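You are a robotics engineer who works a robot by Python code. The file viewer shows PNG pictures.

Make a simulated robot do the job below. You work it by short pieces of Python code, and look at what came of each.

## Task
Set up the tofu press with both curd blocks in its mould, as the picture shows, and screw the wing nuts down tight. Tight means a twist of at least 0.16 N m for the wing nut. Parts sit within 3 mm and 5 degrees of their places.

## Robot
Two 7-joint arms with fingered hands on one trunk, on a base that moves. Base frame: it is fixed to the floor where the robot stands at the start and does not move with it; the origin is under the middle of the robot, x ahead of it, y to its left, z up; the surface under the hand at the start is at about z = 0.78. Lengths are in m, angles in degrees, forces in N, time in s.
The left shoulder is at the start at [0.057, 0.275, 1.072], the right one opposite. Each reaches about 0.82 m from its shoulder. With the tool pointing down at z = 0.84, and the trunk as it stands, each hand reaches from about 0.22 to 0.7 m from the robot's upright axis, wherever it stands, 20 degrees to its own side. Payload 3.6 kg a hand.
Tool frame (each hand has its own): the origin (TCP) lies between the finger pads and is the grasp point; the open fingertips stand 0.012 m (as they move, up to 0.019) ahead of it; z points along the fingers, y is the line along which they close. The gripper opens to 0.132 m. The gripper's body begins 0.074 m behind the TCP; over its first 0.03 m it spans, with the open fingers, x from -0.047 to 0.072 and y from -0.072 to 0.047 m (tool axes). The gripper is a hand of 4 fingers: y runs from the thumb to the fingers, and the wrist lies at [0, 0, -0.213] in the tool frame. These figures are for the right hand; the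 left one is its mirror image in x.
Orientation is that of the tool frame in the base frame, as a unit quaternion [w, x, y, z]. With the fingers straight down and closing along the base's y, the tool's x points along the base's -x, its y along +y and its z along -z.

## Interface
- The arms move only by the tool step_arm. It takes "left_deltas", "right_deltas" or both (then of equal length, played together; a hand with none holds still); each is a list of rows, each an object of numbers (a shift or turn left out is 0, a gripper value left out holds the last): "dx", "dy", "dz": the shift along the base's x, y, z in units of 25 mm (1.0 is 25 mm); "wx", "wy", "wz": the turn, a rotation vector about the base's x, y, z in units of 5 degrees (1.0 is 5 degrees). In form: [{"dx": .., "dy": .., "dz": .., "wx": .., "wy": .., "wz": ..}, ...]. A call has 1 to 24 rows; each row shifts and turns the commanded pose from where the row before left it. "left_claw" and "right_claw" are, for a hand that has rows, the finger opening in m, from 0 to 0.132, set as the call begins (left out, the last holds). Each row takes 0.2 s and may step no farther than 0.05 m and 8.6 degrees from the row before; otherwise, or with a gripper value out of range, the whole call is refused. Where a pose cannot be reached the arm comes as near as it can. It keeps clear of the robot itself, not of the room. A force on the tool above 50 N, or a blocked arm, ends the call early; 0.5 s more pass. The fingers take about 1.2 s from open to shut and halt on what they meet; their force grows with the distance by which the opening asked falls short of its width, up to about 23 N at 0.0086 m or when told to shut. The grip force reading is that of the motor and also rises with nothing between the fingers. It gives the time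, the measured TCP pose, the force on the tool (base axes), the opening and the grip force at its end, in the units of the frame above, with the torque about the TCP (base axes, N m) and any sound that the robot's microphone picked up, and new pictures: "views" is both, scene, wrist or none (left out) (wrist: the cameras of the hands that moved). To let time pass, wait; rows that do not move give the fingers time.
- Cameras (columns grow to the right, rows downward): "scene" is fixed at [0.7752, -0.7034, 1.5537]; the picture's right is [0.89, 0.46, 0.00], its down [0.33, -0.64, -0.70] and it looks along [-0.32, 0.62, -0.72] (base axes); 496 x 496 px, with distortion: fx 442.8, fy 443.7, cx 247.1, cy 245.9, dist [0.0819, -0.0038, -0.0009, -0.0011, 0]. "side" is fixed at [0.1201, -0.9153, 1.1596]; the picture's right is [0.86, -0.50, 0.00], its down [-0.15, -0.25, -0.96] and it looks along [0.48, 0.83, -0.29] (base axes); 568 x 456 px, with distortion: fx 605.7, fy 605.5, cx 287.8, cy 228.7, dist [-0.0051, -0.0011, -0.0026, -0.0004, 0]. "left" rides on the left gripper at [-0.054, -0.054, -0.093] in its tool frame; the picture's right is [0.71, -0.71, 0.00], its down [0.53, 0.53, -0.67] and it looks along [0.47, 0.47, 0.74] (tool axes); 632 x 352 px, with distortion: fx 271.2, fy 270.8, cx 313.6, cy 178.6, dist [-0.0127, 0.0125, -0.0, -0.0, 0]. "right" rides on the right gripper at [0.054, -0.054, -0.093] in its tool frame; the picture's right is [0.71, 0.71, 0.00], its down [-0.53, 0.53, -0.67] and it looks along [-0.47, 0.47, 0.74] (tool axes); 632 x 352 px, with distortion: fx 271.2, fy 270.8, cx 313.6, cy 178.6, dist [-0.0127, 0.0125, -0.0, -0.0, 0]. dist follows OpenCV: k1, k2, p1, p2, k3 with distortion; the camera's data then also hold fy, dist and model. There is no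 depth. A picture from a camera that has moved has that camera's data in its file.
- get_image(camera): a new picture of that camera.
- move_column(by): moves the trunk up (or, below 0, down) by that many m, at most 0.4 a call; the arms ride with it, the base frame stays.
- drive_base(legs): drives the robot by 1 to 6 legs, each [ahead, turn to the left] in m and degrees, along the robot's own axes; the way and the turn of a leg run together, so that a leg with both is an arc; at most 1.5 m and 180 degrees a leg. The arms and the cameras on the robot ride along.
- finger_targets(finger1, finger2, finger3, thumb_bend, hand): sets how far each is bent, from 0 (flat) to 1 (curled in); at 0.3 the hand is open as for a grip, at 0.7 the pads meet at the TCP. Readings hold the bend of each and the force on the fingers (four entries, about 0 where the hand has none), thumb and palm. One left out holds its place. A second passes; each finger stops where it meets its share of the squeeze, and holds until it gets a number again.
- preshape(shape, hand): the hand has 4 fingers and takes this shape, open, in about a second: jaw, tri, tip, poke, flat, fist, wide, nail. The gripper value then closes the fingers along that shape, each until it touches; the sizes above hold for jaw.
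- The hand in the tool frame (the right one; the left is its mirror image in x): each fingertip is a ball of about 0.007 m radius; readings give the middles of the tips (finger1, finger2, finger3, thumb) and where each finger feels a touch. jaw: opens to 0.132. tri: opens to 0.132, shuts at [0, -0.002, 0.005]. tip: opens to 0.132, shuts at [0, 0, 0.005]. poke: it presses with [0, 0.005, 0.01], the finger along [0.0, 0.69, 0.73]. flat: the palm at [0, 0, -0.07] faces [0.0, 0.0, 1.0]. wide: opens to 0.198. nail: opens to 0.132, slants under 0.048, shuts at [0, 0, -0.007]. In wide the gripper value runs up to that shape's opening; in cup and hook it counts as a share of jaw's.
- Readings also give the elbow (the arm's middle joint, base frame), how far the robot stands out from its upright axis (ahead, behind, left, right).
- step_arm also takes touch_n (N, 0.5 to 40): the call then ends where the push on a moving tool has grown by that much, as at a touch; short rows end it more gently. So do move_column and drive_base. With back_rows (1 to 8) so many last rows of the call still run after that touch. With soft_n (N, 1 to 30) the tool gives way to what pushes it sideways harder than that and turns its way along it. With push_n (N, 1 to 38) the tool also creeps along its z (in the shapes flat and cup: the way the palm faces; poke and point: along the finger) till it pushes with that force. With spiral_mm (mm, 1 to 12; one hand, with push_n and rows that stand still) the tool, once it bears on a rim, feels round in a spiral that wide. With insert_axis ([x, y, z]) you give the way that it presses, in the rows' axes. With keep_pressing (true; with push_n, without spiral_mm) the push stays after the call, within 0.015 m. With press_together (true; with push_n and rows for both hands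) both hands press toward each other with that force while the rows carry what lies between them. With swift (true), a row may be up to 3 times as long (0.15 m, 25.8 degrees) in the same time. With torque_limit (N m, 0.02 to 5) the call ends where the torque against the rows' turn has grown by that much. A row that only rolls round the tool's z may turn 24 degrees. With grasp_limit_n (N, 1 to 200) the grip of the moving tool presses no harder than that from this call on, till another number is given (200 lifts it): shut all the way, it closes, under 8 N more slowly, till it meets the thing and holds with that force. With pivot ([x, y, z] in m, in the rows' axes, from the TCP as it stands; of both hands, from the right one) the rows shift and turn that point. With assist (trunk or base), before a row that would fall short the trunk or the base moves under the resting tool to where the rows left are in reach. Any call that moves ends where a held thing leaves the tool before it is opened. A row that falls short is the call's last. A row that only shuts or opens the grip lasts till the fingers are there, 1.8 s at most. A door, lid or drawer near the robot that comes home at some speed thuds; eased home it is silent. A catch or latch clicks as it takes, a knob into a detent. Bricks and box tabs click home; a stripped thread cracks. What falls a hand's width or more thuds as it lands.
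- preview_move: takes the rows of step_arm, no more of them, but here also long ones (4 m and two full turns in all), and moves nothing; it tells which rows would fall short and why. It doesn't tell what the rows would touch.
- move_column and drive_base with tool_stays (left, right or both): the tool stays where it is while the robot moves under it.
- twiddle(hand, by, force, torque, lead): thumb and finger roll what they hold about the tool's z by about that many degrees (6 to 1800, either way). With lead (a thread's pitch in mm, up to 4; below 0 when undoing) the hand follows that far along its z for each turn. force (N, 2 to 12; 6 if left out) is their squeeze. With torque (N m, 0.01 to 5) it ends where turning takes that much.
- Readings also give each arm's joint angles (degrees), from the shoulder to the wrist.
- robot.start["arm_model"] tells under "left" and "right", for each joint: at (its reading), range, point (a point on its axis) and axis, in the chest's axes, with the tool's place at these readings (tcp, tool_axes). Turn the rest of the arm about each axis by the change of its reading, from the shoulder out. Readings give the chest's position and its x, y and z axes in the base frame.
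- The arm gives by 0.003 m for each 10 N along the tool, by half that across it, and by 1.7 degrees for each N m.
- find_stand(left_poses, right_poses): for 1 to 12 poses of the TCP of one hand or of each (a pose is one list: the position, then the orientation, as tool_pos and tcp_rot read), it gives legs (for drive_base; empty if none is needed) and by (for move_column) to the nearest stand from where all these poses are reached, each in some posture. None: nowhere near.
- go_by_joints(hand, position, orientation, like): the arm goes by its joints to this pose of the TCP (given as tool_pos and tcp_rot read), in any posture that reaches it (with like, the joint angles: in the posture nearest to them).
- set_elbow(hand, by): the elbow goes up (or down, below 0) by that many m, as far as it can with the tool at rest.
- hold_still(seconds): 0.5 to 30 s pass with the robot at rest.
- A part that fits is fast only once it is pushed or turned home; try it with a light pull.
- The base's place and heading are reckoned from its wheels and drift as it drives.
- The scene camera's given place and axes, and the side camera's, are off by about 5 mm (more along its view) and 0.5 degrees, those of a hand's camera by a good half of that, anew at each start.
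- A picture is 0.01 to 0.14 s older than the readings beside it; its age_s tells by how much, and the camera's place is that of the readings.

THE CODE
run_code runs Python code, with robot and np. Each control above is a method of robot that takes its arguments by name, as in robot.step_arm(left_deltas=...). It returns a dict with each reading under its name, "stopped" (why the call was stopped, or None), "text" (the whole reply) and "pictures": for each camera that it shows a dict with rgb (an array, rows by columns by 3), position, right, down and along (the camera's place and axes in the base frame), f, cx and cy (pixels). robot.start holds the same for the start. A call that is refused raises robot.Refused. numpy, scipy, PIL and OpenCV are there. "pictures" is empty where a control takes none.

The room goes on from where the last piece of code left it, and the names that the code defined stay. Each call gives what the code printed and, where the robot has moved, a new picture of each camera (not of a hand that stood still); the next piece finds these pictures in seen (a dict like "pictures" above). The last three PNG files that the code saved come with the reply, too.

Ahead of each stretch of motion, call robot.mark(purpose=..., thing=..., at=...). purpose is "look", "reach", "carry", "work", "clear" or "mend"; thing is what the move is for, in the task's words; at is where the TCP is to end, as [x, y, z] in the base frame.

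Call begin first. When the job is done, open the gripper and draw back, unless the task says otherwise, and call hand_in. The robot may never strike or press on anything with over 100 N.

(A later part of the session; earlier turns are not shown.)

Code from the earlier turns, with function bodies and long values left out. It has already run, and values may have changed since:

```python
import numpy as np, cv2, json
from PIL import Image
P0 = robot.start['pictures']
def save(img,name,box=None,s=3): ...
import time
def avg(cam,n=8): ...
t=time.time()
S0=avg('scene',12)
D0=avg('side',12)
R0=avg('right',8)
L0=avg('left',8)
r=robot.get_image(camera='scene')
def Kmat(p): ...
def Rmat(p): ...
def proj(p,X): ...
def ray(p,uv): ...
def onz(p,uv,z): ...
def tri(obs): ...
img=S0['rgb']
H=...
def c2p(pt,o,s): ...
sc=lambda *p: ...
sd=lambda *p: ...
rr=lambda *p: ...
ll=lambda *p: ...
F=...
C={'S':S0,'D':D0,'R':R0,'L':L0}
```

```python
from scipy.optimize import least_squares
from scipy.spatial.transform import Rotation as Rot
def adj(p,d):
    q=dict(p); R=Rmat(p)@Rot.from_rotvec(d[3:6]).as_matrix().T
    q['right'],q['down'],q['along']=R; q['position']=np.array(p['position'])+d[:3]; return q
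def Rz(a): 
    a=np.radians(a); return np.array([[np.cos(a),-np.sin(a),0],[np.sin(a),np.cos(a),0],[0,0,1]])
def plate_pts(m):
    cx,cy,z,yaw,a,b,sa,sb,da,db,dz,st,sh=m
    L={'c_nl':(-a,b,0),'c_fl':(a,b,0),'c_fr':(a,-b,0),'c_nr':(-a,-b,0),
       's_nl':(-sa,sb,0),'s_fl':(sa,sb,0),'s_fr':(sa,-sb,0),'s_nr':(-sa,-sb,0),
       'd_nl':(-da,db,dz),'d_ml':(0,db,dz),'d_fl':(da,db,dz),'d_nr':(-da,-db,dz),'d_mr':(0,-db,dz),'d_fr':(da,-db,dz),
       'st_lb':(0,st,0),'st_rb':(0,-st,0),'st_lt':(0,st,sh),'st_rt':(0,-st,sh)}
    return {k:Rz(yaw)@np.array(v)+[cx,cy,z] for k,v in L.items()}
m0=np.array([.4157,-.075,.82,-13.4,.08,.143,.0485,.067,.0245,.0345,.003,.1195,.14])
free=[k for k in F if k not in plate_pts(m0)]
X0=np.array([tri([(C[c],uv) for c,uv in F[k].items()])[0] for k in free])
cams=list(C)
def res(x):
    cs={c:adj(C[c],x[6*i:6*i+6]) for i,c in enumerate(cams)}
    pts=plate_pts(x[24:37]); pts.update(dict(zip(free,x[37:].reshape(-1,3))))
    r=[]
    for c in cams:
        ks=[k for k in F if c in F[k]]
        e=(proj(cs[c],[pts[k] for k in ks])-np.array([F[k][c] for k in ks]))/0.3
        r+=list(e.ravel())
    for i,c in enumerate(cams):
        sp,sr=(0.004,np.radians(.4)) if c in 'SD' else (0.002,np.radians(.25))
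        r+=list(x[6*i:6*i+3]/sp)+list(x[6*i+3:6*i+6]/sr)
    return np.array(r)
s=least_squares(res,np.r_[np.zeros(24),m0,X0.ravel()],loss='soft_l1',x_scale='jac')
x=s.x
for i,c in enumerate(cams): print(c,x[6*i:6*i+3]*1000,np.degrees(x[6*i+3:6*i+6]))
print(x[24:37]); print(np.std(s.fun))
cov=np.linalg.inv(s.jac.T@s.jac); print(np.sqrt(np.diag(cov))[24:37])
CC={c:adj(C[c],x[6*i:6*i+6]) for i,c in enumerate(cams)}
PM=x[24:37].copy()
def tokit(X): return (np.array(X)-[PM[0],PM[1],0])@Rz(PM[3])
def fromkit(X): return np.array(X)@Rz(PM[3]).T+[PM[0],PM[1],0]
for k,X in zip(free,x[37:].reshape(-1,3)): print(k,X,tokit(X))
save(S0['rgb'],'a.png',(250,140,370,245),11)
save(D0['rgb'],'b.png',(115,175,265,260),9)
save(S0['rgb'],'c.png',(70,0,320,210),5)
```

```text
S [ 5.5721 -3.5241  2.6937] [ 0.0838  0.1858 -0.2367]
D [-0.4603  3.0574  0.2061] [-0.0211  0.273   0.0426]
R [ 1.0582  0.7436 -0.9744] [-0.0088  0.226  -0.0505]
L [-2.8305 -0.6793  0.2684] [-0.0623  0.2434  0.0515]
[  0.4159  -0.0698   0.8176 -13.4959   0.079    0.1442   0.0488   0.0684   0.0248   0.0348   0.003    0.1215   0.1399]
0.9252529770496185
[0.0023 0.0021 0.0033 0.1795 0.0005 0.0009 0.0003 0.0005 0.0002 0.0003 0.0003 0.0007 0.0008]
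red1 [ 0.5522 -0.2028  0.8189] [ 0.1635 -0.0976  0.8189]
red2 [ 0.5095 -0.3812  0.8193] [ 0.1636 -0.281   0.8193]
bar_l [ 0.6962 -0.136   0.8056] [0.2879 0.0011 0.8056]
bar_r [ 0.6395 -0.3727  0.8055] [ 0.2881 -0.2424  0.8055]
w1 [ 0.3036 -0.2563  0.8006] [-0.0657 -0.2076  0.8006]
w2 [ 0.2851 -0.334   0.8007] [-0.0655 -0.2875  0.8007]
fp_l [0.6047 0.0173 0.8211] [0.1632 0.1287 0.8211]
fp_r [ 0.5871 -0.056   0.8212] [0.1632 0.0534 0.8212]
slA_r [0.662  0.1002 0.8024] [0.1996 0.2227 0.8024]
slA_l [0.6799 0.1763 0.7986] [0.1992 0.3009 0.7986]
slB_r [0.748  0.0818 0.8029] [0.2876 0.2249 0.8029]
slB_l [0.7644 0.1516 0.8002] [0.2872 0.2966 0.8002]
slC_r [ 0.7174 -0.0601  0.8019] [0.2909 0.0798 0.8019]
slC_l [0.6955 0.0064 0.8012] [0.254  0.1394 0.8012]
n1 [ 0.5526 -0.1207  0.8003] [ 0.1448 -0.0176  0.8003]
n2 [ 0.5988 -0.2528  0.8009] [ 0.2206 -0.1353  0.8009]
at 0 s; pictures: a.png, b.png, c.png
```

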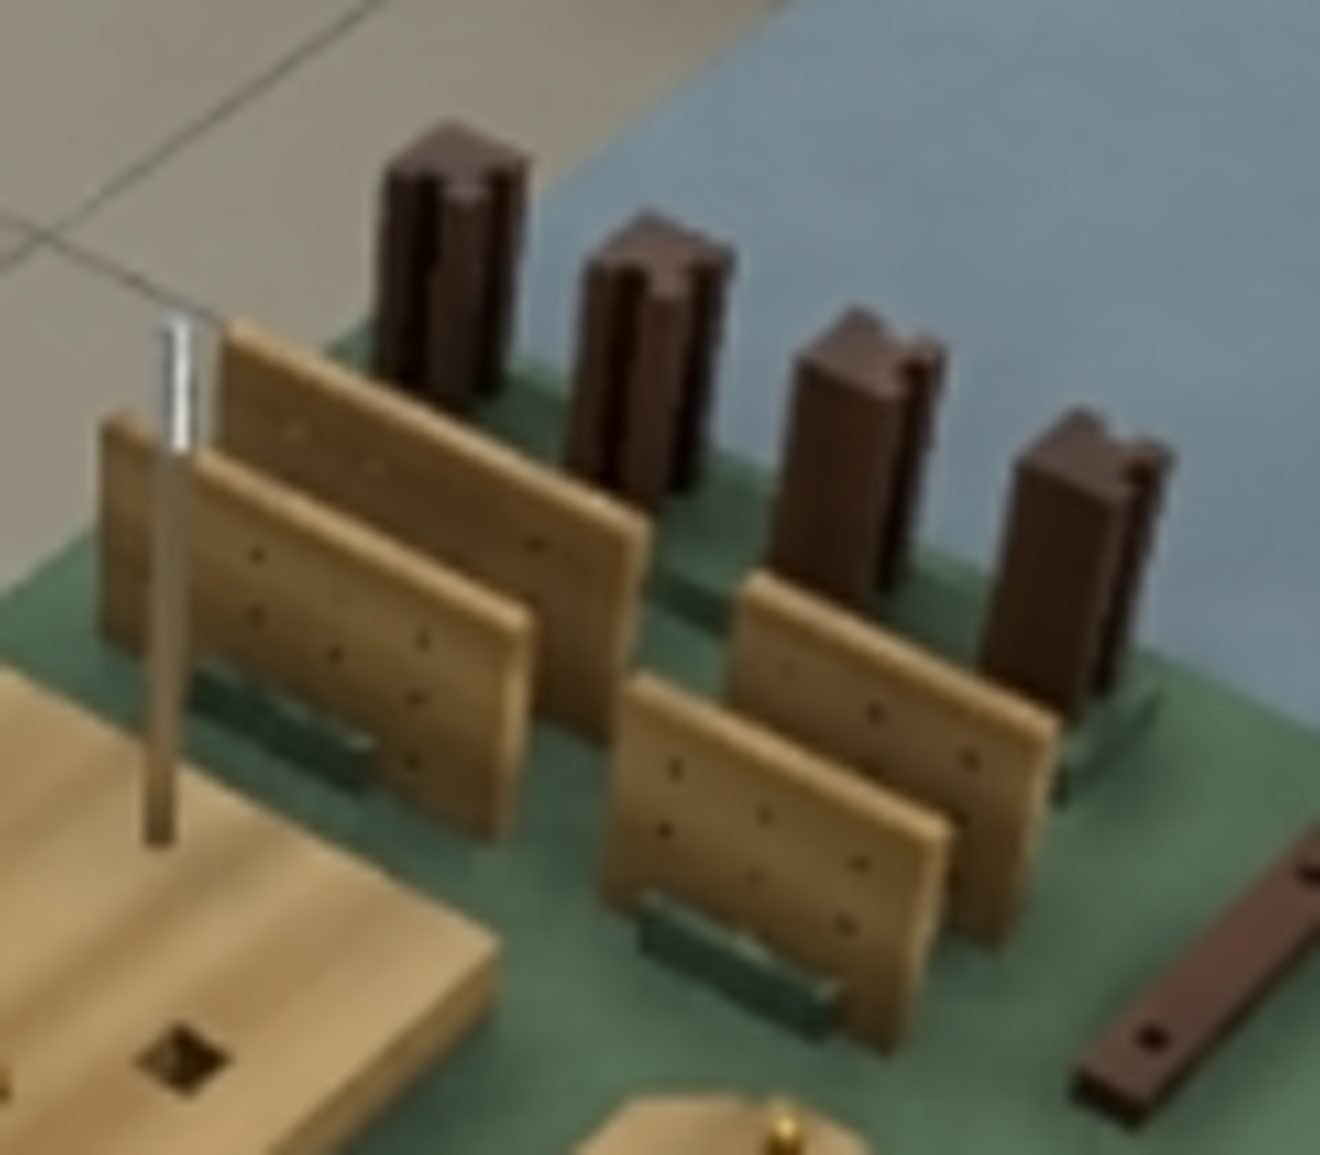

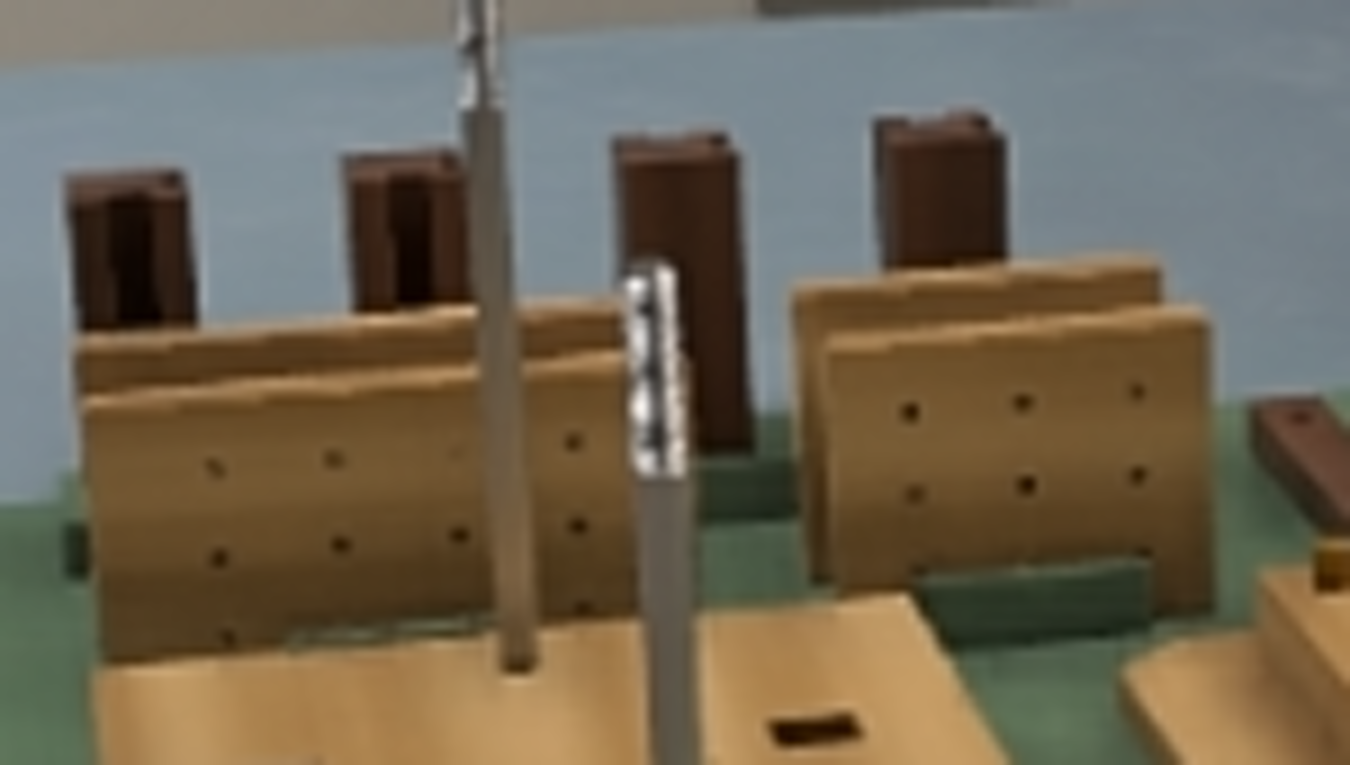

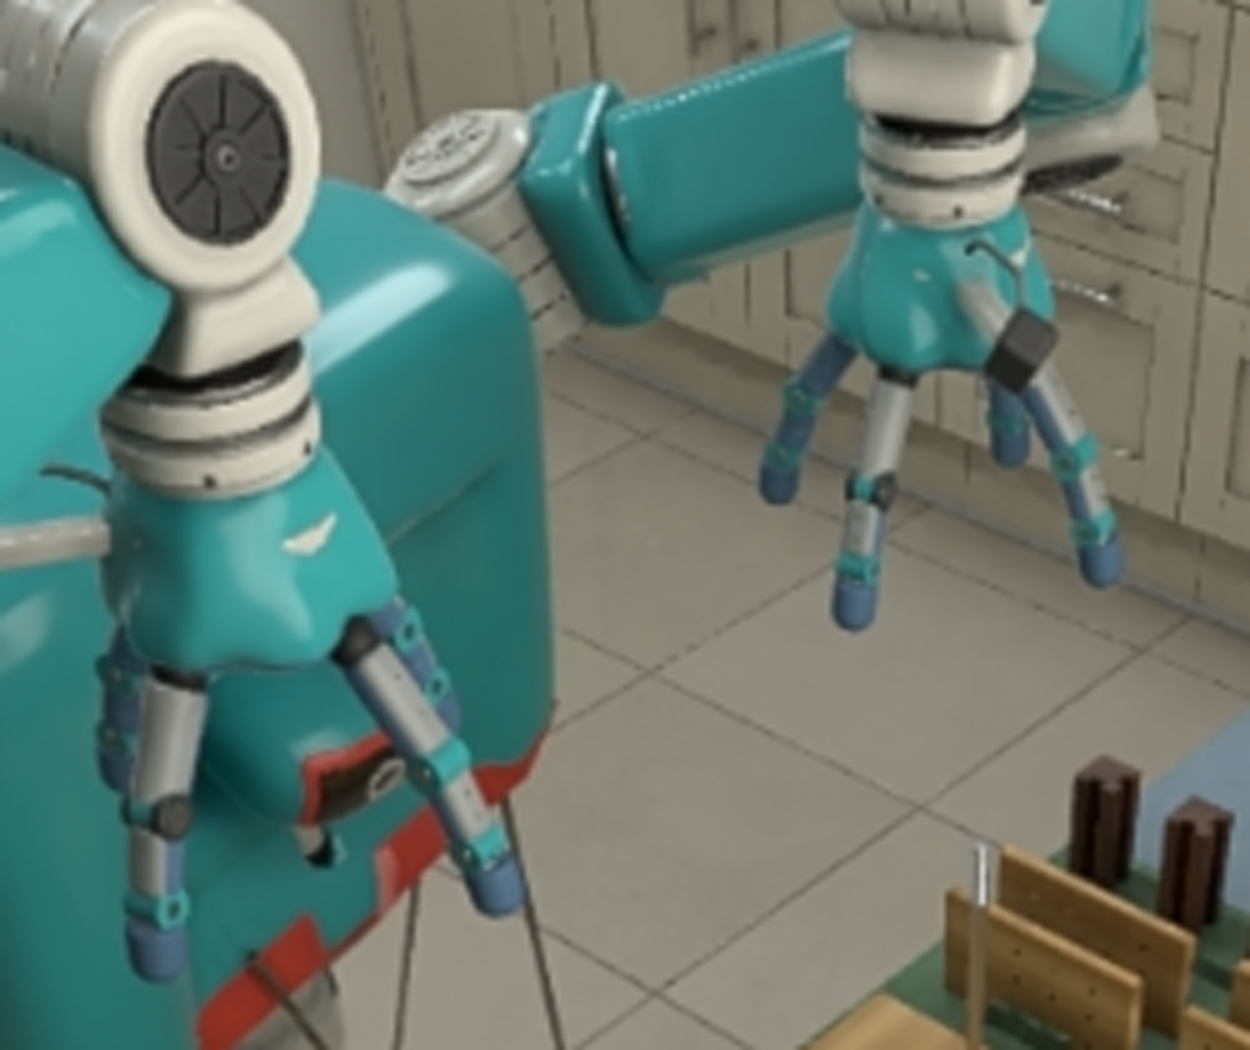

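```python
s2=lambda *p:c2p(p,(250,140),11); d2=lambda *p:c2p(p,(115,175),9)
G={
'p1a':dict(S=s2(382,165),D=d2(70,197),L=ll(412,632)),
'p1b':dict(S=s2(465,202),D=d2(190,190)),
'p1c':dict(S=s2(532,160),D=d2(183,168),L=ll(273,607)),
'p1d':dict(S=s2(452,120),D=d2(66,175),L=ll(343,676)),
'p2a':dict(S=s2(585,257),D=d2(346,175),L=ll(234,452)),
'p2d':dict(S=s2(650,210),D=d2(340,154),L=ll(167,503)),
'p3a':dict(S=s2(795,355),D=d2(618,155)),
'p3b':dict(S=s2(882,395),D=d2(742,148)),
'p4a':dict(S=s2(1015,457),D=d2(880,137)),
'p4b':dict(S=s2(1110,500),D=d2(1005,130)),
'L1a':dict(S=s2(103,420),D=d2(82,408),L=ll(738,415)),
'L2a':dict(S=s2(220,332),D=d2(76,350),L=ll(600,503)),
'L2b':dict(S=s2(642,532),L=ll(240,65)),
'S1a':dict(S=s2(625,690),D=d2(828,349),R=rr(1029,1037)),
'S1b':dict(S=s2(938,840),D=d2(1212,318),R=rr(862,1092)),
'S1c':dict(S=s2(893,1055),D=d2(1216,612)),
'S2a':dict(S=s2(742,587),D=d2(794,294)),
'S2b':dict(S=s2(1048,732),D=d2(1163,266)),
'cA1':dict(S=sc(565,838),D=sd(884,655)),
'cA2':dict(S=sc(488,772),D=sd(724,676),R=rr(303,166)),
'cA3':dict(S=sc(603,838),D=sd(913,638),R=rr(156,314)),
'cB1':dict(S=sc(589,1122),D=sd(1241,768)),
'cB2':dict(S=sc(552,1108),D=sd(1179,764)),
}
for k,v in G.items():
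    X,e=tri([(CC[c],uv) for c,uv in v.items()]); print(k,X,tokit(X),e)
zt=0.8595
for nm,pts in {'L1':[(103,420),(120,405),(535,612),(520,630)],'L2':[(220,332),(237,317),(655,517),(642,532)],'S1':[(625,690),(640,674),(953,823),(938,840)],'S2':[(742,587),(757,570),(1062,717),(1048,732)]}.items():
    print(nm,tokit(onz(CC['S'],[s2(*p) for p in pts],0.852))[:,:2].round(4).tolist())
def quat(R):
    q=Rot.from_matrix(R).as_quat(); return [float(q[3]),float(q[0]),float(q[1]),float(q[2])]
Rdown=np.array([[-1,0,0],[0,1,0],[0,0,-1.]])
def Rtool(yaw): return Rz(yaw)@Rdown
for h,p in [('left',[.756,.117,.80]),('left',[.671,.138,.80]),('left',[.706,-.027,.80]),('right',[.706,-.027,.80]),('right',[.668,-.254,.80]),('left',[.596,-.02,.81]),('right',[.285,-.334,.80]),('left',[.444,.048,.96]),('right',[.387,-.188,.96]),('left',[.353,-.125,.87])]:
    r=robot.find_stand(**{h+'_poses':[p+quat(Rtool(-13.5))]}); print(h,p,r['text'])
```

```text
p1a [0.414  0.2352 0.8743] [-0.073   0.2961  0.8743] [array([0.13, 0.11]), array([ 0.07, -0.08]), array([0.34, 0.3 ])]
p1b [0.438  0.2296 0.8742] [-0.0484  0.2962  0.8742] [array([0.07, 0.19]), array([-0.19, -0.2 ])]
p1c [0.4447 0.2561 0.8724] [-0.0481  0.3236  0.8724] [array([0.07, 0.07]), array([ 0.03, -0.06]), array([0.19, 0.15])]
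p1d [0.4204 0.2624 0.8726] [-0.0732  0.3241  0.8726] [array([-0.08,  0.14]), array([-0.02, -0.08]), array([-0.2,  0.1])]
p2a [0.4721 0.2223 0.8743] [-0.0136  0.2971  0.8743] [array([ 0.1 , -0.01]), array([0.61, 0.06]), array([0.85, 0.94])]
p2d [0.4783 0.2477 0.8731] [-0.0134  0.3233  0.8731] [array([-0.04,  0.16]), array([ 0.3 , -0.06]), array([0.23, 0.62])]
p3a [0.5292 0.2093 0.8739] [0.045  0.2979 0.8739] [array([-0.09, -0.29]), array([0.28, 0.28])]
p3b [0.5539 0.2002 0.8753] [0.0712 0.2947 0.8753] [array([0.06, 0.19]), array([-0.18, -0.18])]
p4a [0.5867 0.1964 0.8733] [0.1039 0.2987 0.8733] [array([-0.14, -0.45]), array([0.41, 0.41])]
p4b [0.6121 0.187  0.8747] [0.1308 0.2955 0.8747] [array([0.03, 0.08]), array([-0.08, -0.08])]
L1a [0.3872 0.1345 0.8564] [-0.0756  0.1919  0.8564] [array([-0.01,  0.23]), array([ 0.24, -0.13]), array([0.13, 0.59])]
L2a [0.3976 0.1782 0.8565] [-0.0757  0.2368  0.8565] [array([0.1 , 0.24]), array([-0.07, -0.21]), array([0.15, 0.25])]
L2b [0.5155 0.1518 0.8569] [0.0451 0.2387 0.8569] [array([-0.15,  0.05]), array([-0.4 , -0.06])]
S1a [0.5323 0.1025 0.8556] [0.073  0.1947 0.8556] [array([ 0.34, -0.6 ]), array([-0.21, -0.18]), array([-0.49, -0.85])]
S1b [0.6109 0.0834 0.8555] [0.1539 0.1945 0.8555] [array([0.11, 0.12]), array([-0.42, -0.09]), array([-0.21,  0.01])]
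S1c [0.6101 0.0827 0.7909] [0.1532 0.1936 0.7909] [array([0.08, 0.3 ]), array([-0.29, -0.26])]
S2a [0.5429 0.1451 0.8556] [0.0733 0.2386 0.8556] [array([0.01, 0.02]), array([-0.02, -0.02])]
S2b [0.621  0.1265 0.8559] [0.1536 0.2387 0.8559] [array([0.08, 0.29]), array([-0.27, -0.26])]
cA1 [ 0.5082 -0.3249  0.8292] [ 0.1493 -0.2265  0.8292] [array([-0.07, -0.44]), array([0.52, 0.4 ])]
cA2 [ 0.4566 -0.3096  0.8286] [ 0.0955 -0.2237  0.8286] [array([ 0.3 , -0.02]), array([-0.75,  0.13]), array([-0.64, -0.16])]
cA3 [ 0.5239 -0.3168  0.828 ] [ 0.1626 -0.215   0.828 ] [array([-0.28, -0.17]), array([-0.02,  0.56]), array([-0.2 ,  0.61])]
cB1 [ 0.5774 -0.4257  0.812 ] [ 0.2401 -0.3084  0.812 ] [array([-0.37, -4.84]), array([5.61, 3.59])]
cB2 [ 0.5583 -0.4252  0.8157] [ 0.2214 -0.3124  0.8157] [array([-0.65, -7.36]), array([8.7 , 5.58])]
L1 [[-0.0799, 0.1973], [-0.0805, 0.2044], [0.0402, 0.2052], [0.0413, 0.1979]]
L2 [[-0.0802, 0.2424], [-0.0809, 0.2498], [0.0412, 0.251], [0.0421, 0.2446]]
S1 [[0.0715, 0.196], [0.0709, 0.2026], [0.1512, 0.205], [0.1517, 0.1983]]
S2 [[0.071, 0.2427], [0.0702, 0.25], [0.1505, 0.2502], [0.1509, 0.2439]]
left [0.756, 0.117, 0.8] legs: [[0.0, -60.0]]
by: -0.1
left [0.671, 0.138, 0.8] legs: [[0.0, -45.0], [0.1061, 0.0], [0.0, 30.0]]
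by: 0.0
left [0.706, -0.027, 0.8] legs: [[0.0, -60.0]]
by: 0.0
right [0.706, -0.027, 0.8] legs: [[0.0, 60.0]]
by: 0.0
right [0.668, -0.254, 0.8] legs: [[0.0, 30.0]]
by: 0.0
left [0.596, -0.02, 0.81] legs: [[0.075, 0.0], [0.0, -15.0]]
by: 0.0
right [0.285, -0.334, 0.8] legs: []
by: 0.0
left [0.444, 0.048, 0.96] legs: []
by: 0.0
right [0.387, -0.188, 0.96] legs: []
by: 0.0
left [0.353, -0.125, 0.87] legs: [[0.0, -90.0], [0.075, 0.0], [0.0, 90.0]]
by: 0.0
at 0 s; pictures: scene, side
```

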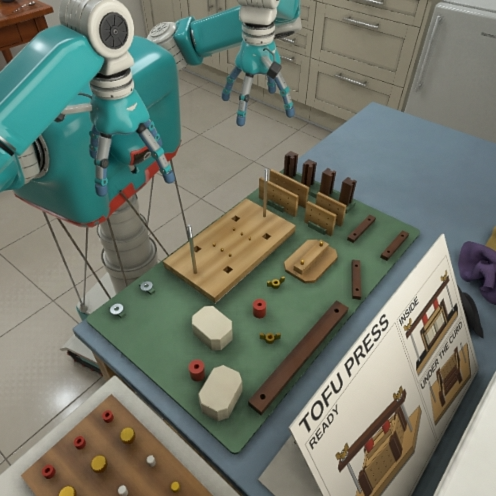

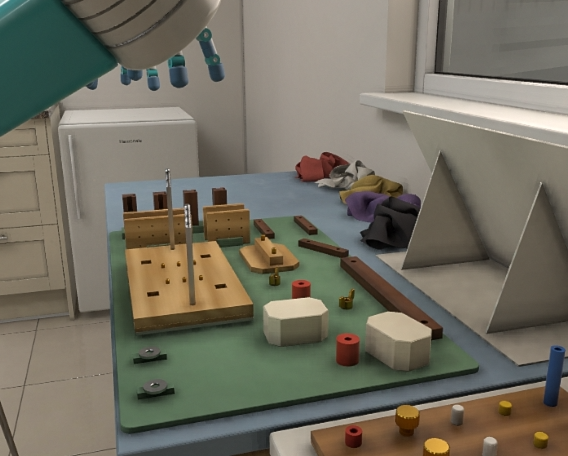

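```python
AM=robot.start['arm_model']
def fk_chest(h,q,allpts=False):
    m=AM[h]; R=np.eye(3); t=np.zeros(3); pts=[]; axs=[]
    for i in range(7):
        p=np.array(m['point'][i]); a=np.array(m['axis'][i]); a=a/np.linalg.norm(a)
        pts.append(R@p+t); axs.append(R@a)
        Ri=Rot.from_rotvec(a*np.radians(q[i]-m['at'][i])).as_matrix()
        t=t+R@(p-Ri@p); R=R@Ri
    T=R@np.array(m['tcp'])+t; A=R@np.array(m['tool_axes']).T
    return (T,A,np.array(pts),np.array(axs)) if allpts else (T,A)
ST=robot.start
def chest_of(r): return np.array(r['chest position']),np.array(r['chest axes']).T
def fk(h,q,ch):
    T,A=fk_chest(h,q); return ch[0]+ch[1]@T, ch[1]@A
ch0=chest_of(ST)
for h in ('left','right'):
    print(fk(h,ST[h+'_joint angles'],ch0),ST[h+'_tool_pos'])
    pts=np.array(AM[h]['point']); print(np.linalg.norm(np.diff(pts,axis=0),axis=1), np.linalg.norm(pts[3]-pts[1]),np.linalg.norm(pts[5]-pts[3]), np.linalg.norm(np.array(AM[h]['tcp'])-pts[5]))
def rows_to(p0,R0,p1,R1,n=1):
    d=(np.array(p1)-p0)/n/0.025; w=np.degrees(Rot.from_matrix(R1@R0.T).as_rotvec())/n/5
    return [dict(dx=float(d[0]),dy=float(d[1]),dz=float(d[2]),wx=float(w[0]),wy=float(w[1]),wz=float(w[2]))]*n
def q2R(q): return Rot.from_quat([q[1],q[2],q[3],q[0]]).as_matrix()
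for h,p in [('left',[.756,.117,.80]),('left',[.671,.138,.80]),('left',[.706,-.027,.80]),('right',[.706,-.027,.80]),('right',[.668,-.254,.80]),('left',[.596,-.02,.81]),('left',[.353,-.125,.87]),('left',[.447,-.148,.87]),('left',[.60,.205,.86])]:
    rows=rows_to(np.array(ST[h+'_tool_pos']),q2R(ST[h+'_tcp_rot']),p,Rtool(-13.5),1)
    r=robot.preview_move(**{h+'_deltas':rows}); print(h,p,r['text'],'\n')
save(S0['rgb'],'a.png',(0,100,250,420),4)
save(R0['rgb'],'b.png',(340,0,632,200),4)
save(L0['rgb'],'c.png',(300,0,632,352),4)
```

```text
(array([0.4121, 0.0674, 1.1047]), array([[-1.    ,  0.001 ,  0.0011],
       [ 0.001 ,  1.    , -0.0009],
       [-0.0011, -0.0009, -1.    ]])) [0.4148, 0.0665, 1.1017]
[0.068  0.0936 0.2203 0.0967 0.1959 0.055 ] 0.3133430228998246 0.2895783313716688 0.21285612511741353
(array([ 0.3353, -0.2485,  1.1301]), array([[-1.    ,  0.0002, -0.0009],
       [ 0.0002,  1.    ,  0.0008],
       [ 0.0009,  0.0008, -1.    ]])) [0.3365, -0.2496, 1.1268]
[0.068  0.0937 0.2202 0.0966 0.1959 0.0551] 0.31335589989658724 0.2895097407687693 0.21296368234983165
left [0.756, 0.117, 0.8] left hand would fall short: row 1 (row 1: the arm is stretched; short by 0.161 m and 5.0 degrees; no clear posture reaches the last pose from here; it does with the base 0.2 m ahead and 0.0 to the left; with assist the robot looks for a place from which the rows are in reach)
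left fingertips at the last pose, as now bent (base frame): [[0.825, 0.101, 0.797], [0.771, 0.189, 0.797], [0.683, 0.135, 0.797], [0.737, 0.047, 0.797]] 

left [0.671, 0.138, 0.8] left hand would fall short: row 1 (row 1: the arm is stretched; short by 0.04 m and 1.0 degrees; the last pose is in reach with the trunk moved by -0.15 m; with assist the robot looks for a place from which the rows are in reach)
left fingertips at the last pose, as now bent (base frame): [[0.74, 0.122, 0.797], [0.686, 0.21, 0.797], [0.598, 0.156, 0.797], [0.652, 0.068, 0.797]] 

left [0.706, -0.027, 0.8] left hand would fall short: row 1 (row 1: the arm is stretched; short by 0.163 m and 5.0 degrees; no clear posture reaches the last pose from here; it does with the base 0.2 m ahead and 0.0 to the left; with assist the robot looks for a place from which the rows are in reach)
left fingertips at the last pose, as now bent (base frame): [[0.775, -0.043, 0.797], [0.721, 0.045, 0.797], [0.633, -0.009, 0.797], [0.687, -0.097, 0.797]] 

right [0.706, -0.027, 0.8] right hand would fall short: row 1 (row 1: the arm is stretched; short by 0.116 m and 2.0 degrees; no clear posture reaches the last pose from here; it does with the base 0.2 m ahead and 0.0 to the left; with assist the robot looks for a place from which the rows are in reach)
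right fingertips at the last pose, as now bent (base frame): [[0.635, -0.01, 0.797], [0.722, 0.043, 0.797], [0.775, -0.044, 0.797], [0.688, -0.098, 0.797]] 

right [0.668, -0.254, 0.8] right hand would fall short: row 1 (row 1: the arm is stretched; short by 0.012 m and 0.0 degrees; the last pose is in reach with the trunk moved by -0.05 m; with assist the robot looks for a place from which the rows are in reach)
right fingertips at the last pose, as now bent (base frame): [[0.597, -0.237, 0.797], [0.684, -0.184, 0.797], [0.737, -0.271, 0.797], [0.65, -0.325, 0.797]] 

left [0.596, -0.02, 0.81] left hand would fall short: row 1 (row 1: the arm is stretched; short by 0.019 m and 1.0 degrees; the last pose is in reach with the trunk moved by -0.1 m; with assist the robot looks for a place from which the rows are in reach)
left fingertips at the last pose, as now bent (base frame): [[0.665, -0.036, 0.807], [0.611, 0.052, 0.807], [0.523, -0.002, 0.807], [0.577, -0.09, 0.807]] 

left [0.353, -0.125, 0.87] every row is in reach
left fingertips at the last pose, as now bent (base frame): [[0.422, -0.141, 0.867], [0.368, -0.053, 0.867], [0.28, -0.107, 0.867], [0.334, -0.195, 0.867]] 

left [0.447, -0.148, 0.87] left hand would fall short: row 1 (row 1: the arm would meet the robot's body; short by 0.034 m and 1.0 degrees; no clear posture reaches the last pose from here; it does with the base 0.1 m ahead and 0.0 to the left and the trunk moved by -0.15; it does with the tool turned by [-15.0, 3.0, 0.0] degrees about the base axes; with assist the robot looks for a place from which the rows are in reach)
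left fingertips at the last pose, as now bent (base frame): [[0.516, -0.164, 0.867], [0.462, -0.076, 0.867], [0.374, -0.13, 0.867], [0.428, -0.218, 0.867]] 

left [0.6, 0.205, 0.86] every row is in reach
left fingertips at the last pose, as now bent (base frame): [[0.669, 0.189, 0.857], [0.615, 0.277, 0.857], [0.527, 0.223, 0.857], [0.581, 0.135, 0.857]]
at 0 s; pictures: scene, side, a.png, b.png, c.png
```

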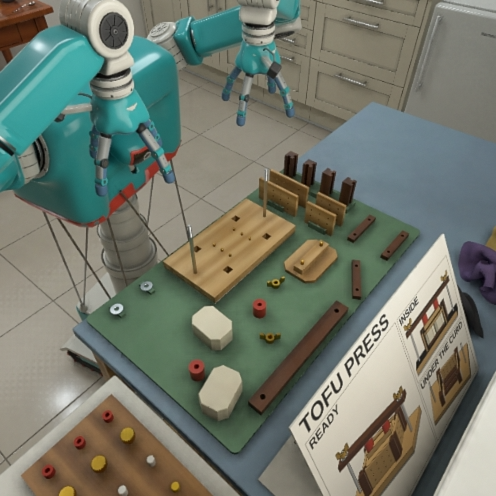

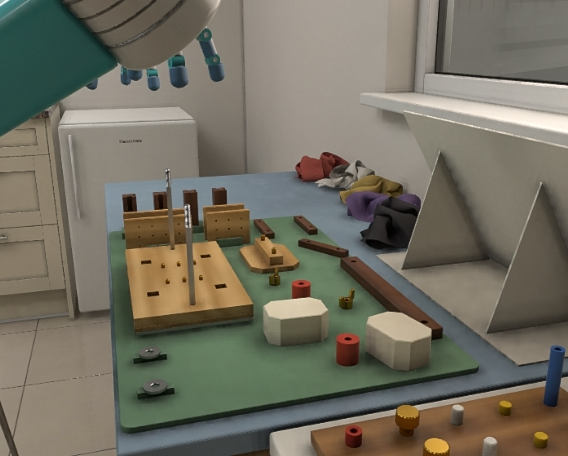

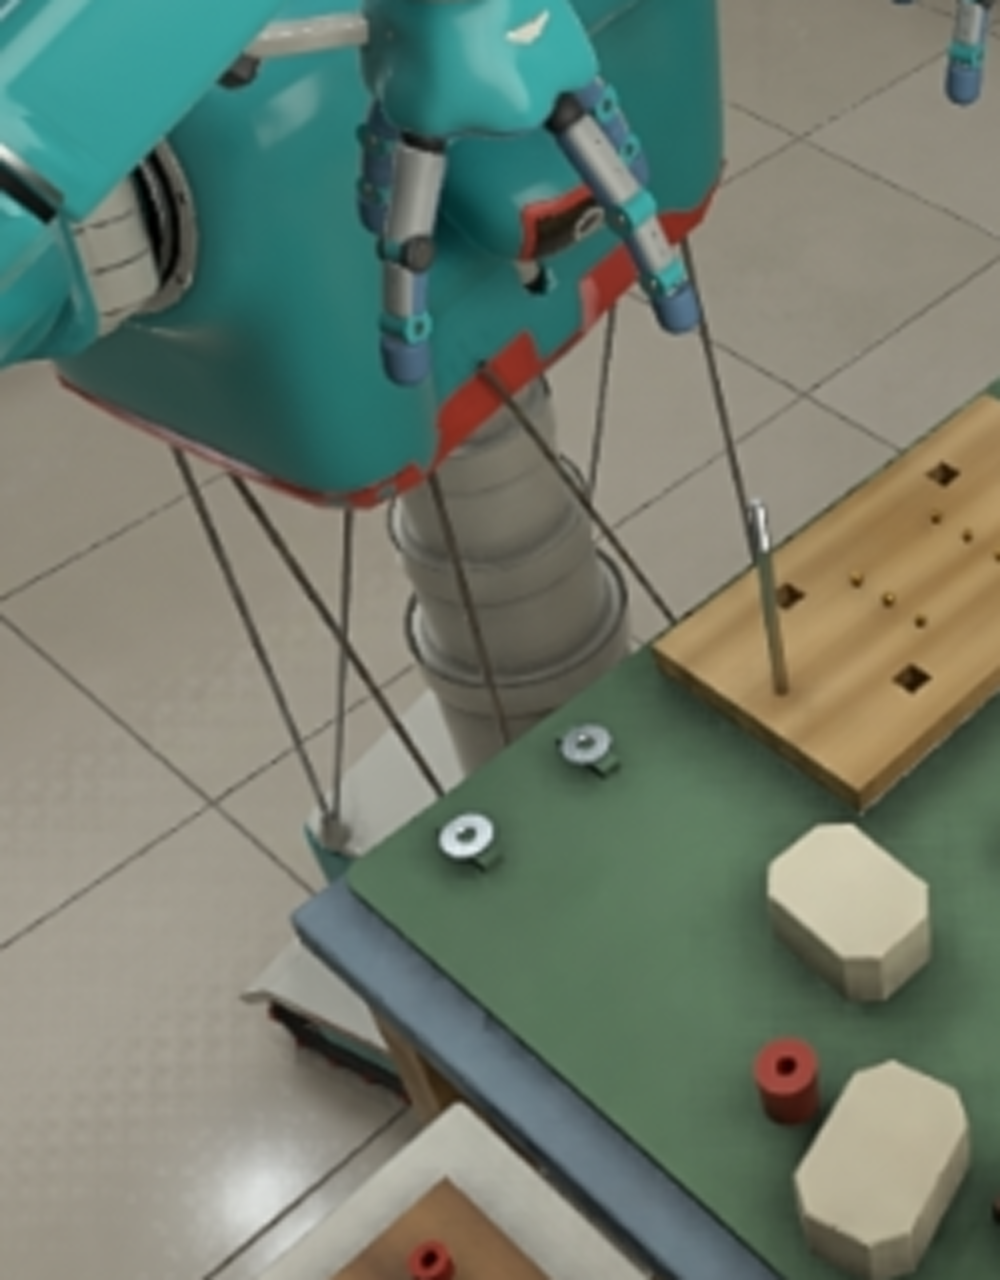

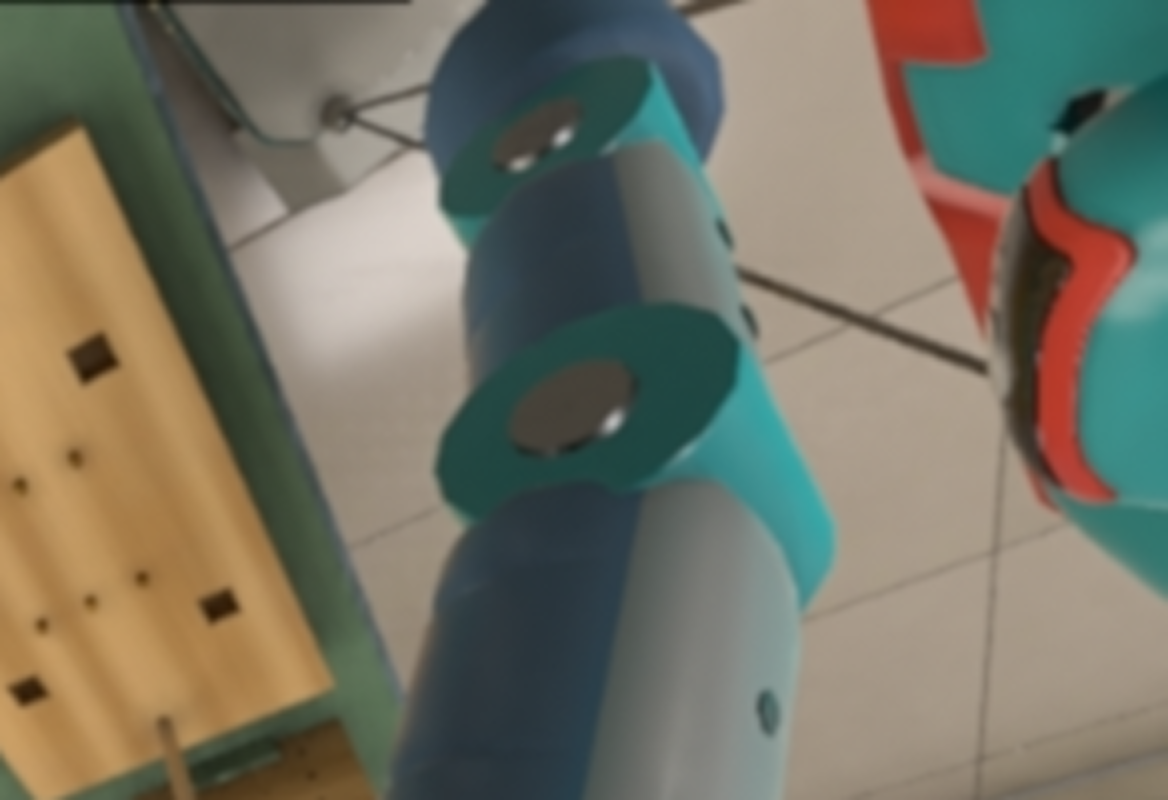

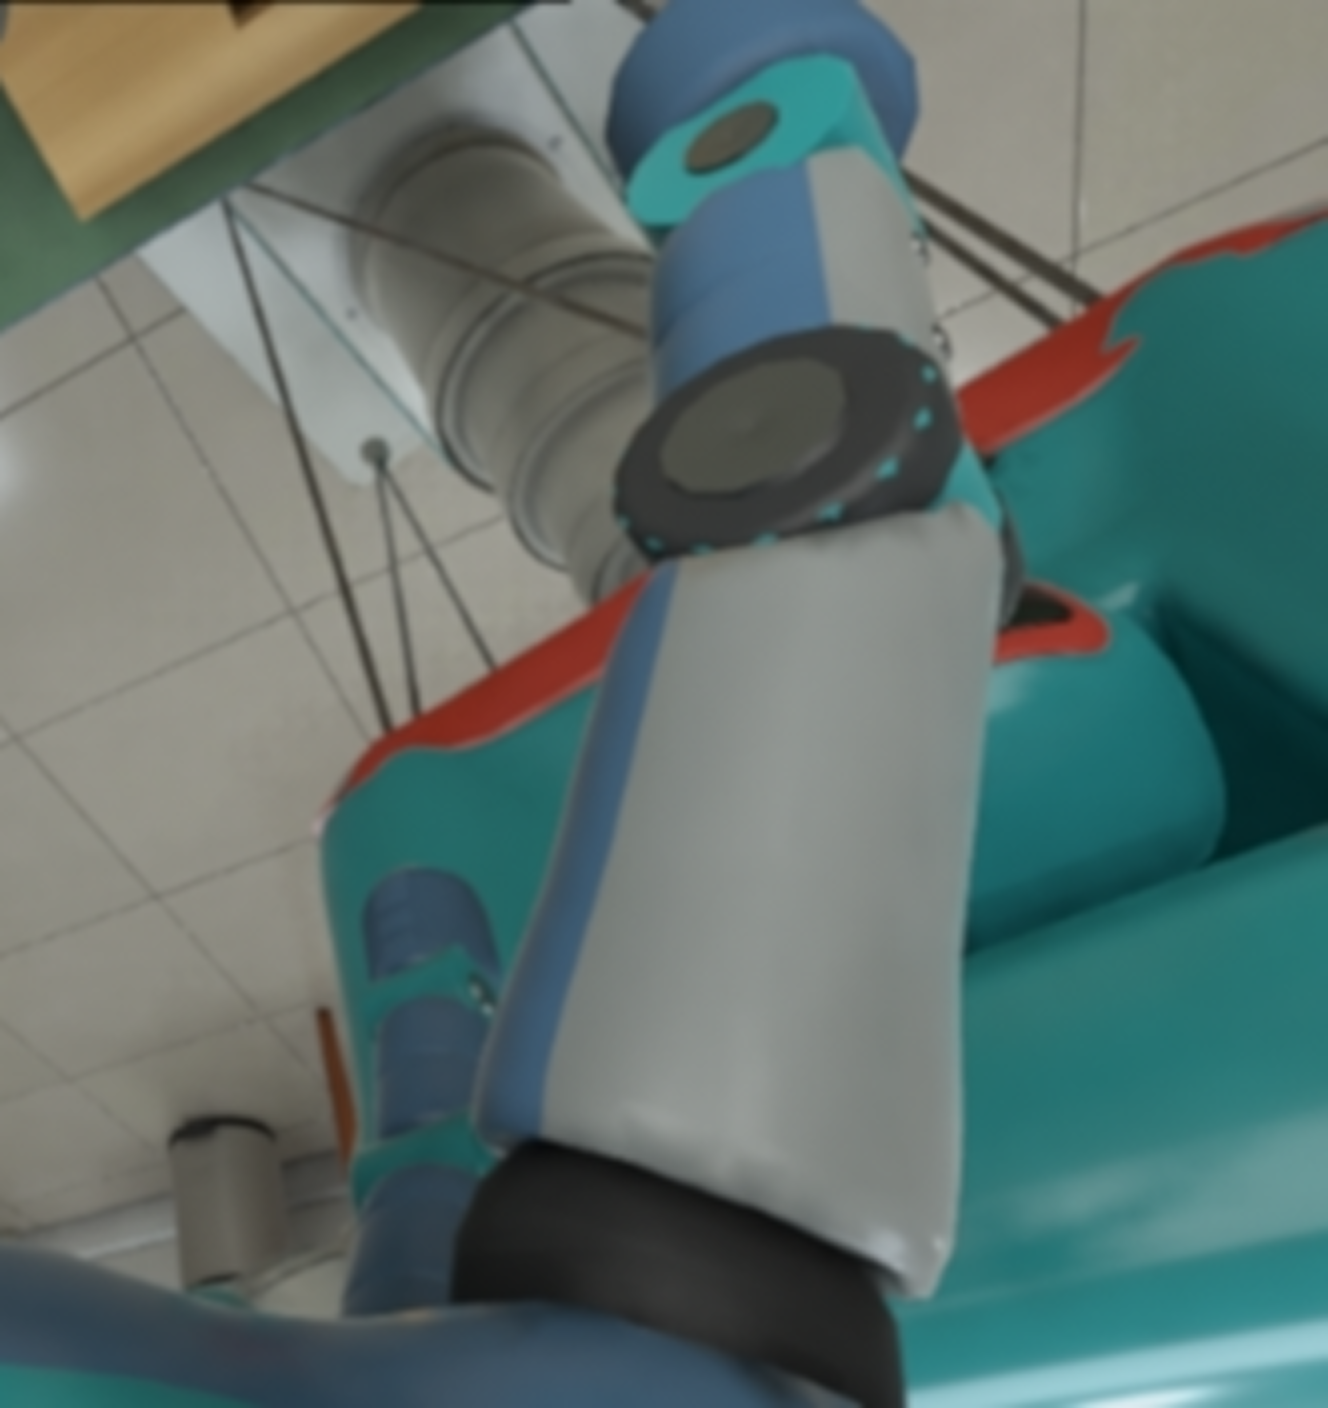

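```python
import re
def prev(h,p,R,st=None,via=None):
    st=st or ST
    p0=np.array(st[h+'_tool_pos']);R0=q2R(st[h+'_tcp_rot']); rows=[]
    for pp,RR in (via or [])+[(p,R)]:
        rows+=rows_to(p0,R0,pp,RR,1); p0=np.array(pp);R0=RR
    return robot.preview_move(**{h+'_deltas':rows})['text']
def code(t):
    if 'every row is in reach' in t: return ' ok '
    m=re.search(r'last pose is in reach with the trunk moved by (-?[\d.]+)',t)
    c='B' if 'body' in t.split(';')[0] else ('S' if 'stretched' in t.split(';')[0] else 'J')
    if m: return c+'%+03d'%round(float(m.group(1))*100)
    if 'another posture' in t or 'go_by_joints' in t: return c+'pos'
    return c+' x '
t=time.time()
ys=[0.0,-0.05,-0.1,-0.15]
for z in (0.87,):
    print('z',z,ys)
    for x in (0.22,0.26,0.30,0.35,0.40):
        print(x,[code(prev('left',[x,y,z],Rtool(0))) for y in ys],time.time()-t)
print(prev('left',[0.25,-0.1,0.87],Rtool(0)))
```

```text
z 0.87 [0.0, -0.05, -0.1, -0.15]
0.22 [' ok ', ' ok ', ' ok ', 'B-10'] 1.540221929550171
0.26 [' ok ', ' ok ', ' ok ', 'B-10'] 2.8305516242980957
0.3 [' ok ', ' ok ', ' ok ', 'B-10'] 4.415428638458252
0.35 [' ok ', ' ok ', ' ok ', 'B-15'] 5.653133153915405
0.4 [' ok ', ' ok ', ' ok ', 'B-20'] 6.902828693389893
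every row is in reach
left fingertips at the last pose, as now bent (base frame): [[0.321, -0.099, 0.867], [0.248, -0.026, 0.867], [0.175, -0.099, 0.867], [0.248, -0.172, 0.867]]
at 0 s; pictures: scene, side
```

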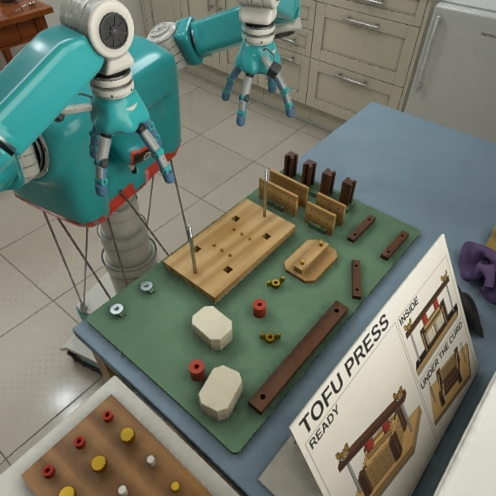

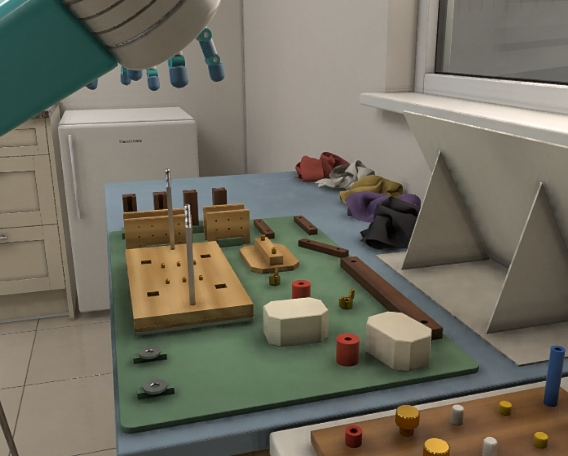

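```python
def prev2(h,seq,st=None,park=None):
    st=st or ST
    o='right' if h=='left' else 'left'
    def mk(h,seq):
        p0=np.array(st[h+'_tool_pos']);R0=q2R(st[h+'_tcp_rot']); rows=[]
        for pp,RR in seq:
            rows+=rows_to(p0,R0,pp,RR,1); p0=np.array(pp);R0=RR
        return rows
    if park is None: park=[0.30,-0.42 if o=='right' else 0.42,1.05]
    a=mk(h,[(np.array(st[h+'_tool_pos']),q2R(st[h+'_tcp_rot']))]+seq); b=mk(o,[(park,Rtool(0))]*(len(seq)+1))
    return robot.preview_move(**{h+'_deltas':a,o+'_deltas':b})['text']
def rel(stand,u,v,z):
    ur,vr,th=stand; return list((np.array([u-ur,v-vr,0])@Rz(th))[:2])+[z]
TL=[('slB',.287,.261,.80),('slC',.272,.11,.80),('slA',.199,.261,.80),('post1',-.061,.31,.86),('post1up',-.061,.31,.95),('sock_nr',-.049,-.068,.87),('sock_fr',.049,-.068,.87),('sock_nr_up',-.049,-.068,.99),('slat_n',-.025,0,.825),('wall',-.015,.196,.85),('wallup',-.049,0,.99),('foll',.163,.091,.81),('studL',0,.1215,.94),('studLup',0,.1215,1.0)]
TR=[('wash',-.066,-.208,.80),('wash2',-.066,-.288,.80),('washup',-.066,-.208,.98),('bar',.288,-.12,.80),('barup',.288,-.12,.99),('curdB',.22,-.29,.81),('curd',0,.031,.85),('nut1',.145,-.018,.80),('studL',0,.1215,.94),('studLup',0,.1215,1.0),('studR',0,-.1215,.94),('barplace',0,0,1.0)]
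for stand in [(-.30,0.0,0),(-.31,0.01,0)]:
    print(stand)
    print('L',[(n,code(prev2('left',[(rel(stand,u,v,z),Rtool(0))]))) for n,u,v,z in TL])
    print('R',[(n,code(prev2('right',[(rel(stand,u,v,z),Rtool(90))]))) for n,u,v,z in TR])
# table corner and leg, base corners
print('table corner',onz(CC['S'],[c2p((295,917),(0,100),4)],0.784),tokit(onz(CC['S'],[c2p((295,917),(0,100),4)],0.784)))
for z in (0.1,0.15,0.2,0.25): print(z,'rear right fender',onz(CC['S'],[c2p((243,995),(0,100),4)],z),'front left fender',onz(CC['R'],[c2p((290,212),(340,0),4),c2p((345,188),(340,0),4)],z).tolist())
for z in (0.75,0.6,0.4,0.2,0): print(z,'leg',tokit(onz(CC['S'],[c2p((365,1005),(0,100),4),c2p((415,1110),(0,100),4)],z)).tolist())
```

```text
(-0.3, 0.0, 0)
L [('slB', ' ok '), ('slC', ' ok '), ('slA', ' ok '), ('post1', 'J+10'), ('post1up', 'Jpos'), ('sock_nr', ' ok '), ('sock_fr', ' ok '), ('sock_nr_up', ' ok '), ('slat_n', ' ok '), ('wall', ' ok '), ('wallup', ' ok '), ('foll', ' ok '), ('studL', ' ok '), ('studLup', ' ok ')]
R [('wash', 'J+10'), ('wash2', 'J+10'), ('washup', 'Jpos'), ('bar', ' ok '), ('barup', ' ok '), ('curdB', ' ok '), ('curd', ' ok '), ('nut1', ' ok '), ('studL', ' ok '), ('studLup', ' ok '), ('studR', ' ok '), ('barplace', ' ok ')]
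(-0.31, 0.01, 0)
L [('slB', ' ok '), ('slC', ' ok '), ('slA', ' ok '), ('post1', 'J+10'), ('post1up', 'Jpos'), ('sock_nr', ' ok '), ('sock_fr', ' ok '), ('sock_nr_up', ' ok '), ('slat_n', ' ok '), ('wall', ' ok '), ('wallup', ' ok '), ('foll', ' ok '), ('studL', ' ok '), ('studLup', ' ok ')]
R [('wash', 'J+10'), ('wash2', 'J+05'), ('washup', 'Jpos'), ('bar', ' ok '), ('barup', ' ok '), ('curdB', ' ok '), ('curd', ' ok '), ('nut1', ' ok '), ('studL', ' ok '), ('studLup', ' ok '), ('studR', ' ok '), ('barplace', ' ok ')]
table corner [[ 0.2294 -0.4047  0.784 ]] [[-0.1032 -0.3692  0.784 ]]
0.1 rear right fender [[-0.2416 -0.2226  0.1   ]] front left fender [[0.24690576511991724, 0.2124315680122687, 0.10000000000000009], [0.19740335039851575, 0.2308331332456809, 0.10000000000000009]]
0.15 rear right fender [[-0.2065 -0.2393  0.15  ]] front left fender [[0.24853365113810647, 0.18942441483024763, 0.1499999999999999], [0.2012419047260602, 0.20700420687677623, 0.1499999999999999]]
0.2 rear right fender [[-0.1714 -0.2559  0.2   ]] front left fender [[0.2501615371562957, 0.1664172616482265, 0.19999999999999996], [0.20508045905360472, 0.18317528050787146, 0.19999999999999996]]
0.25 rear right fender [[-0.1363 -0.2725  0.25  ]] front left fender [[0.2517894231744849, 0.14341010846620528, 0.25], [0.20891901338114918, 0.1593463541389668, 0.25]]
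0.75 leg [[-0.057298029397095745, -0.3702738603379611, 0.75], [0.009877975724728611, -0.3894373984203506, 0.75]]
0.6 leg [[-0.16160634939367285, -0.3397443070581346, 0.6], [-0.08193470950335614, -0.3624725193469667, 0.6]]
0.4 leg [[-0.30068410938910867, -0.29903823601836593, 0.40000000000000013], [-0.20435162314080238, -0.32651934724912174, 0.40000000000000013]]
0.2 leg [[-0.439761869384545, -0.2583321649785972, 0.19999999999999996], [-0.32676853677824896, -0.2905661751512766, 0.19999999999999996]]
0 leg [[-0.5788396293799809, -0.21762609393882842, 0.0], [-0.44918545041569524, -0.25461300305343154, 0.0]]
at 0 s; pictures: scene, side
```

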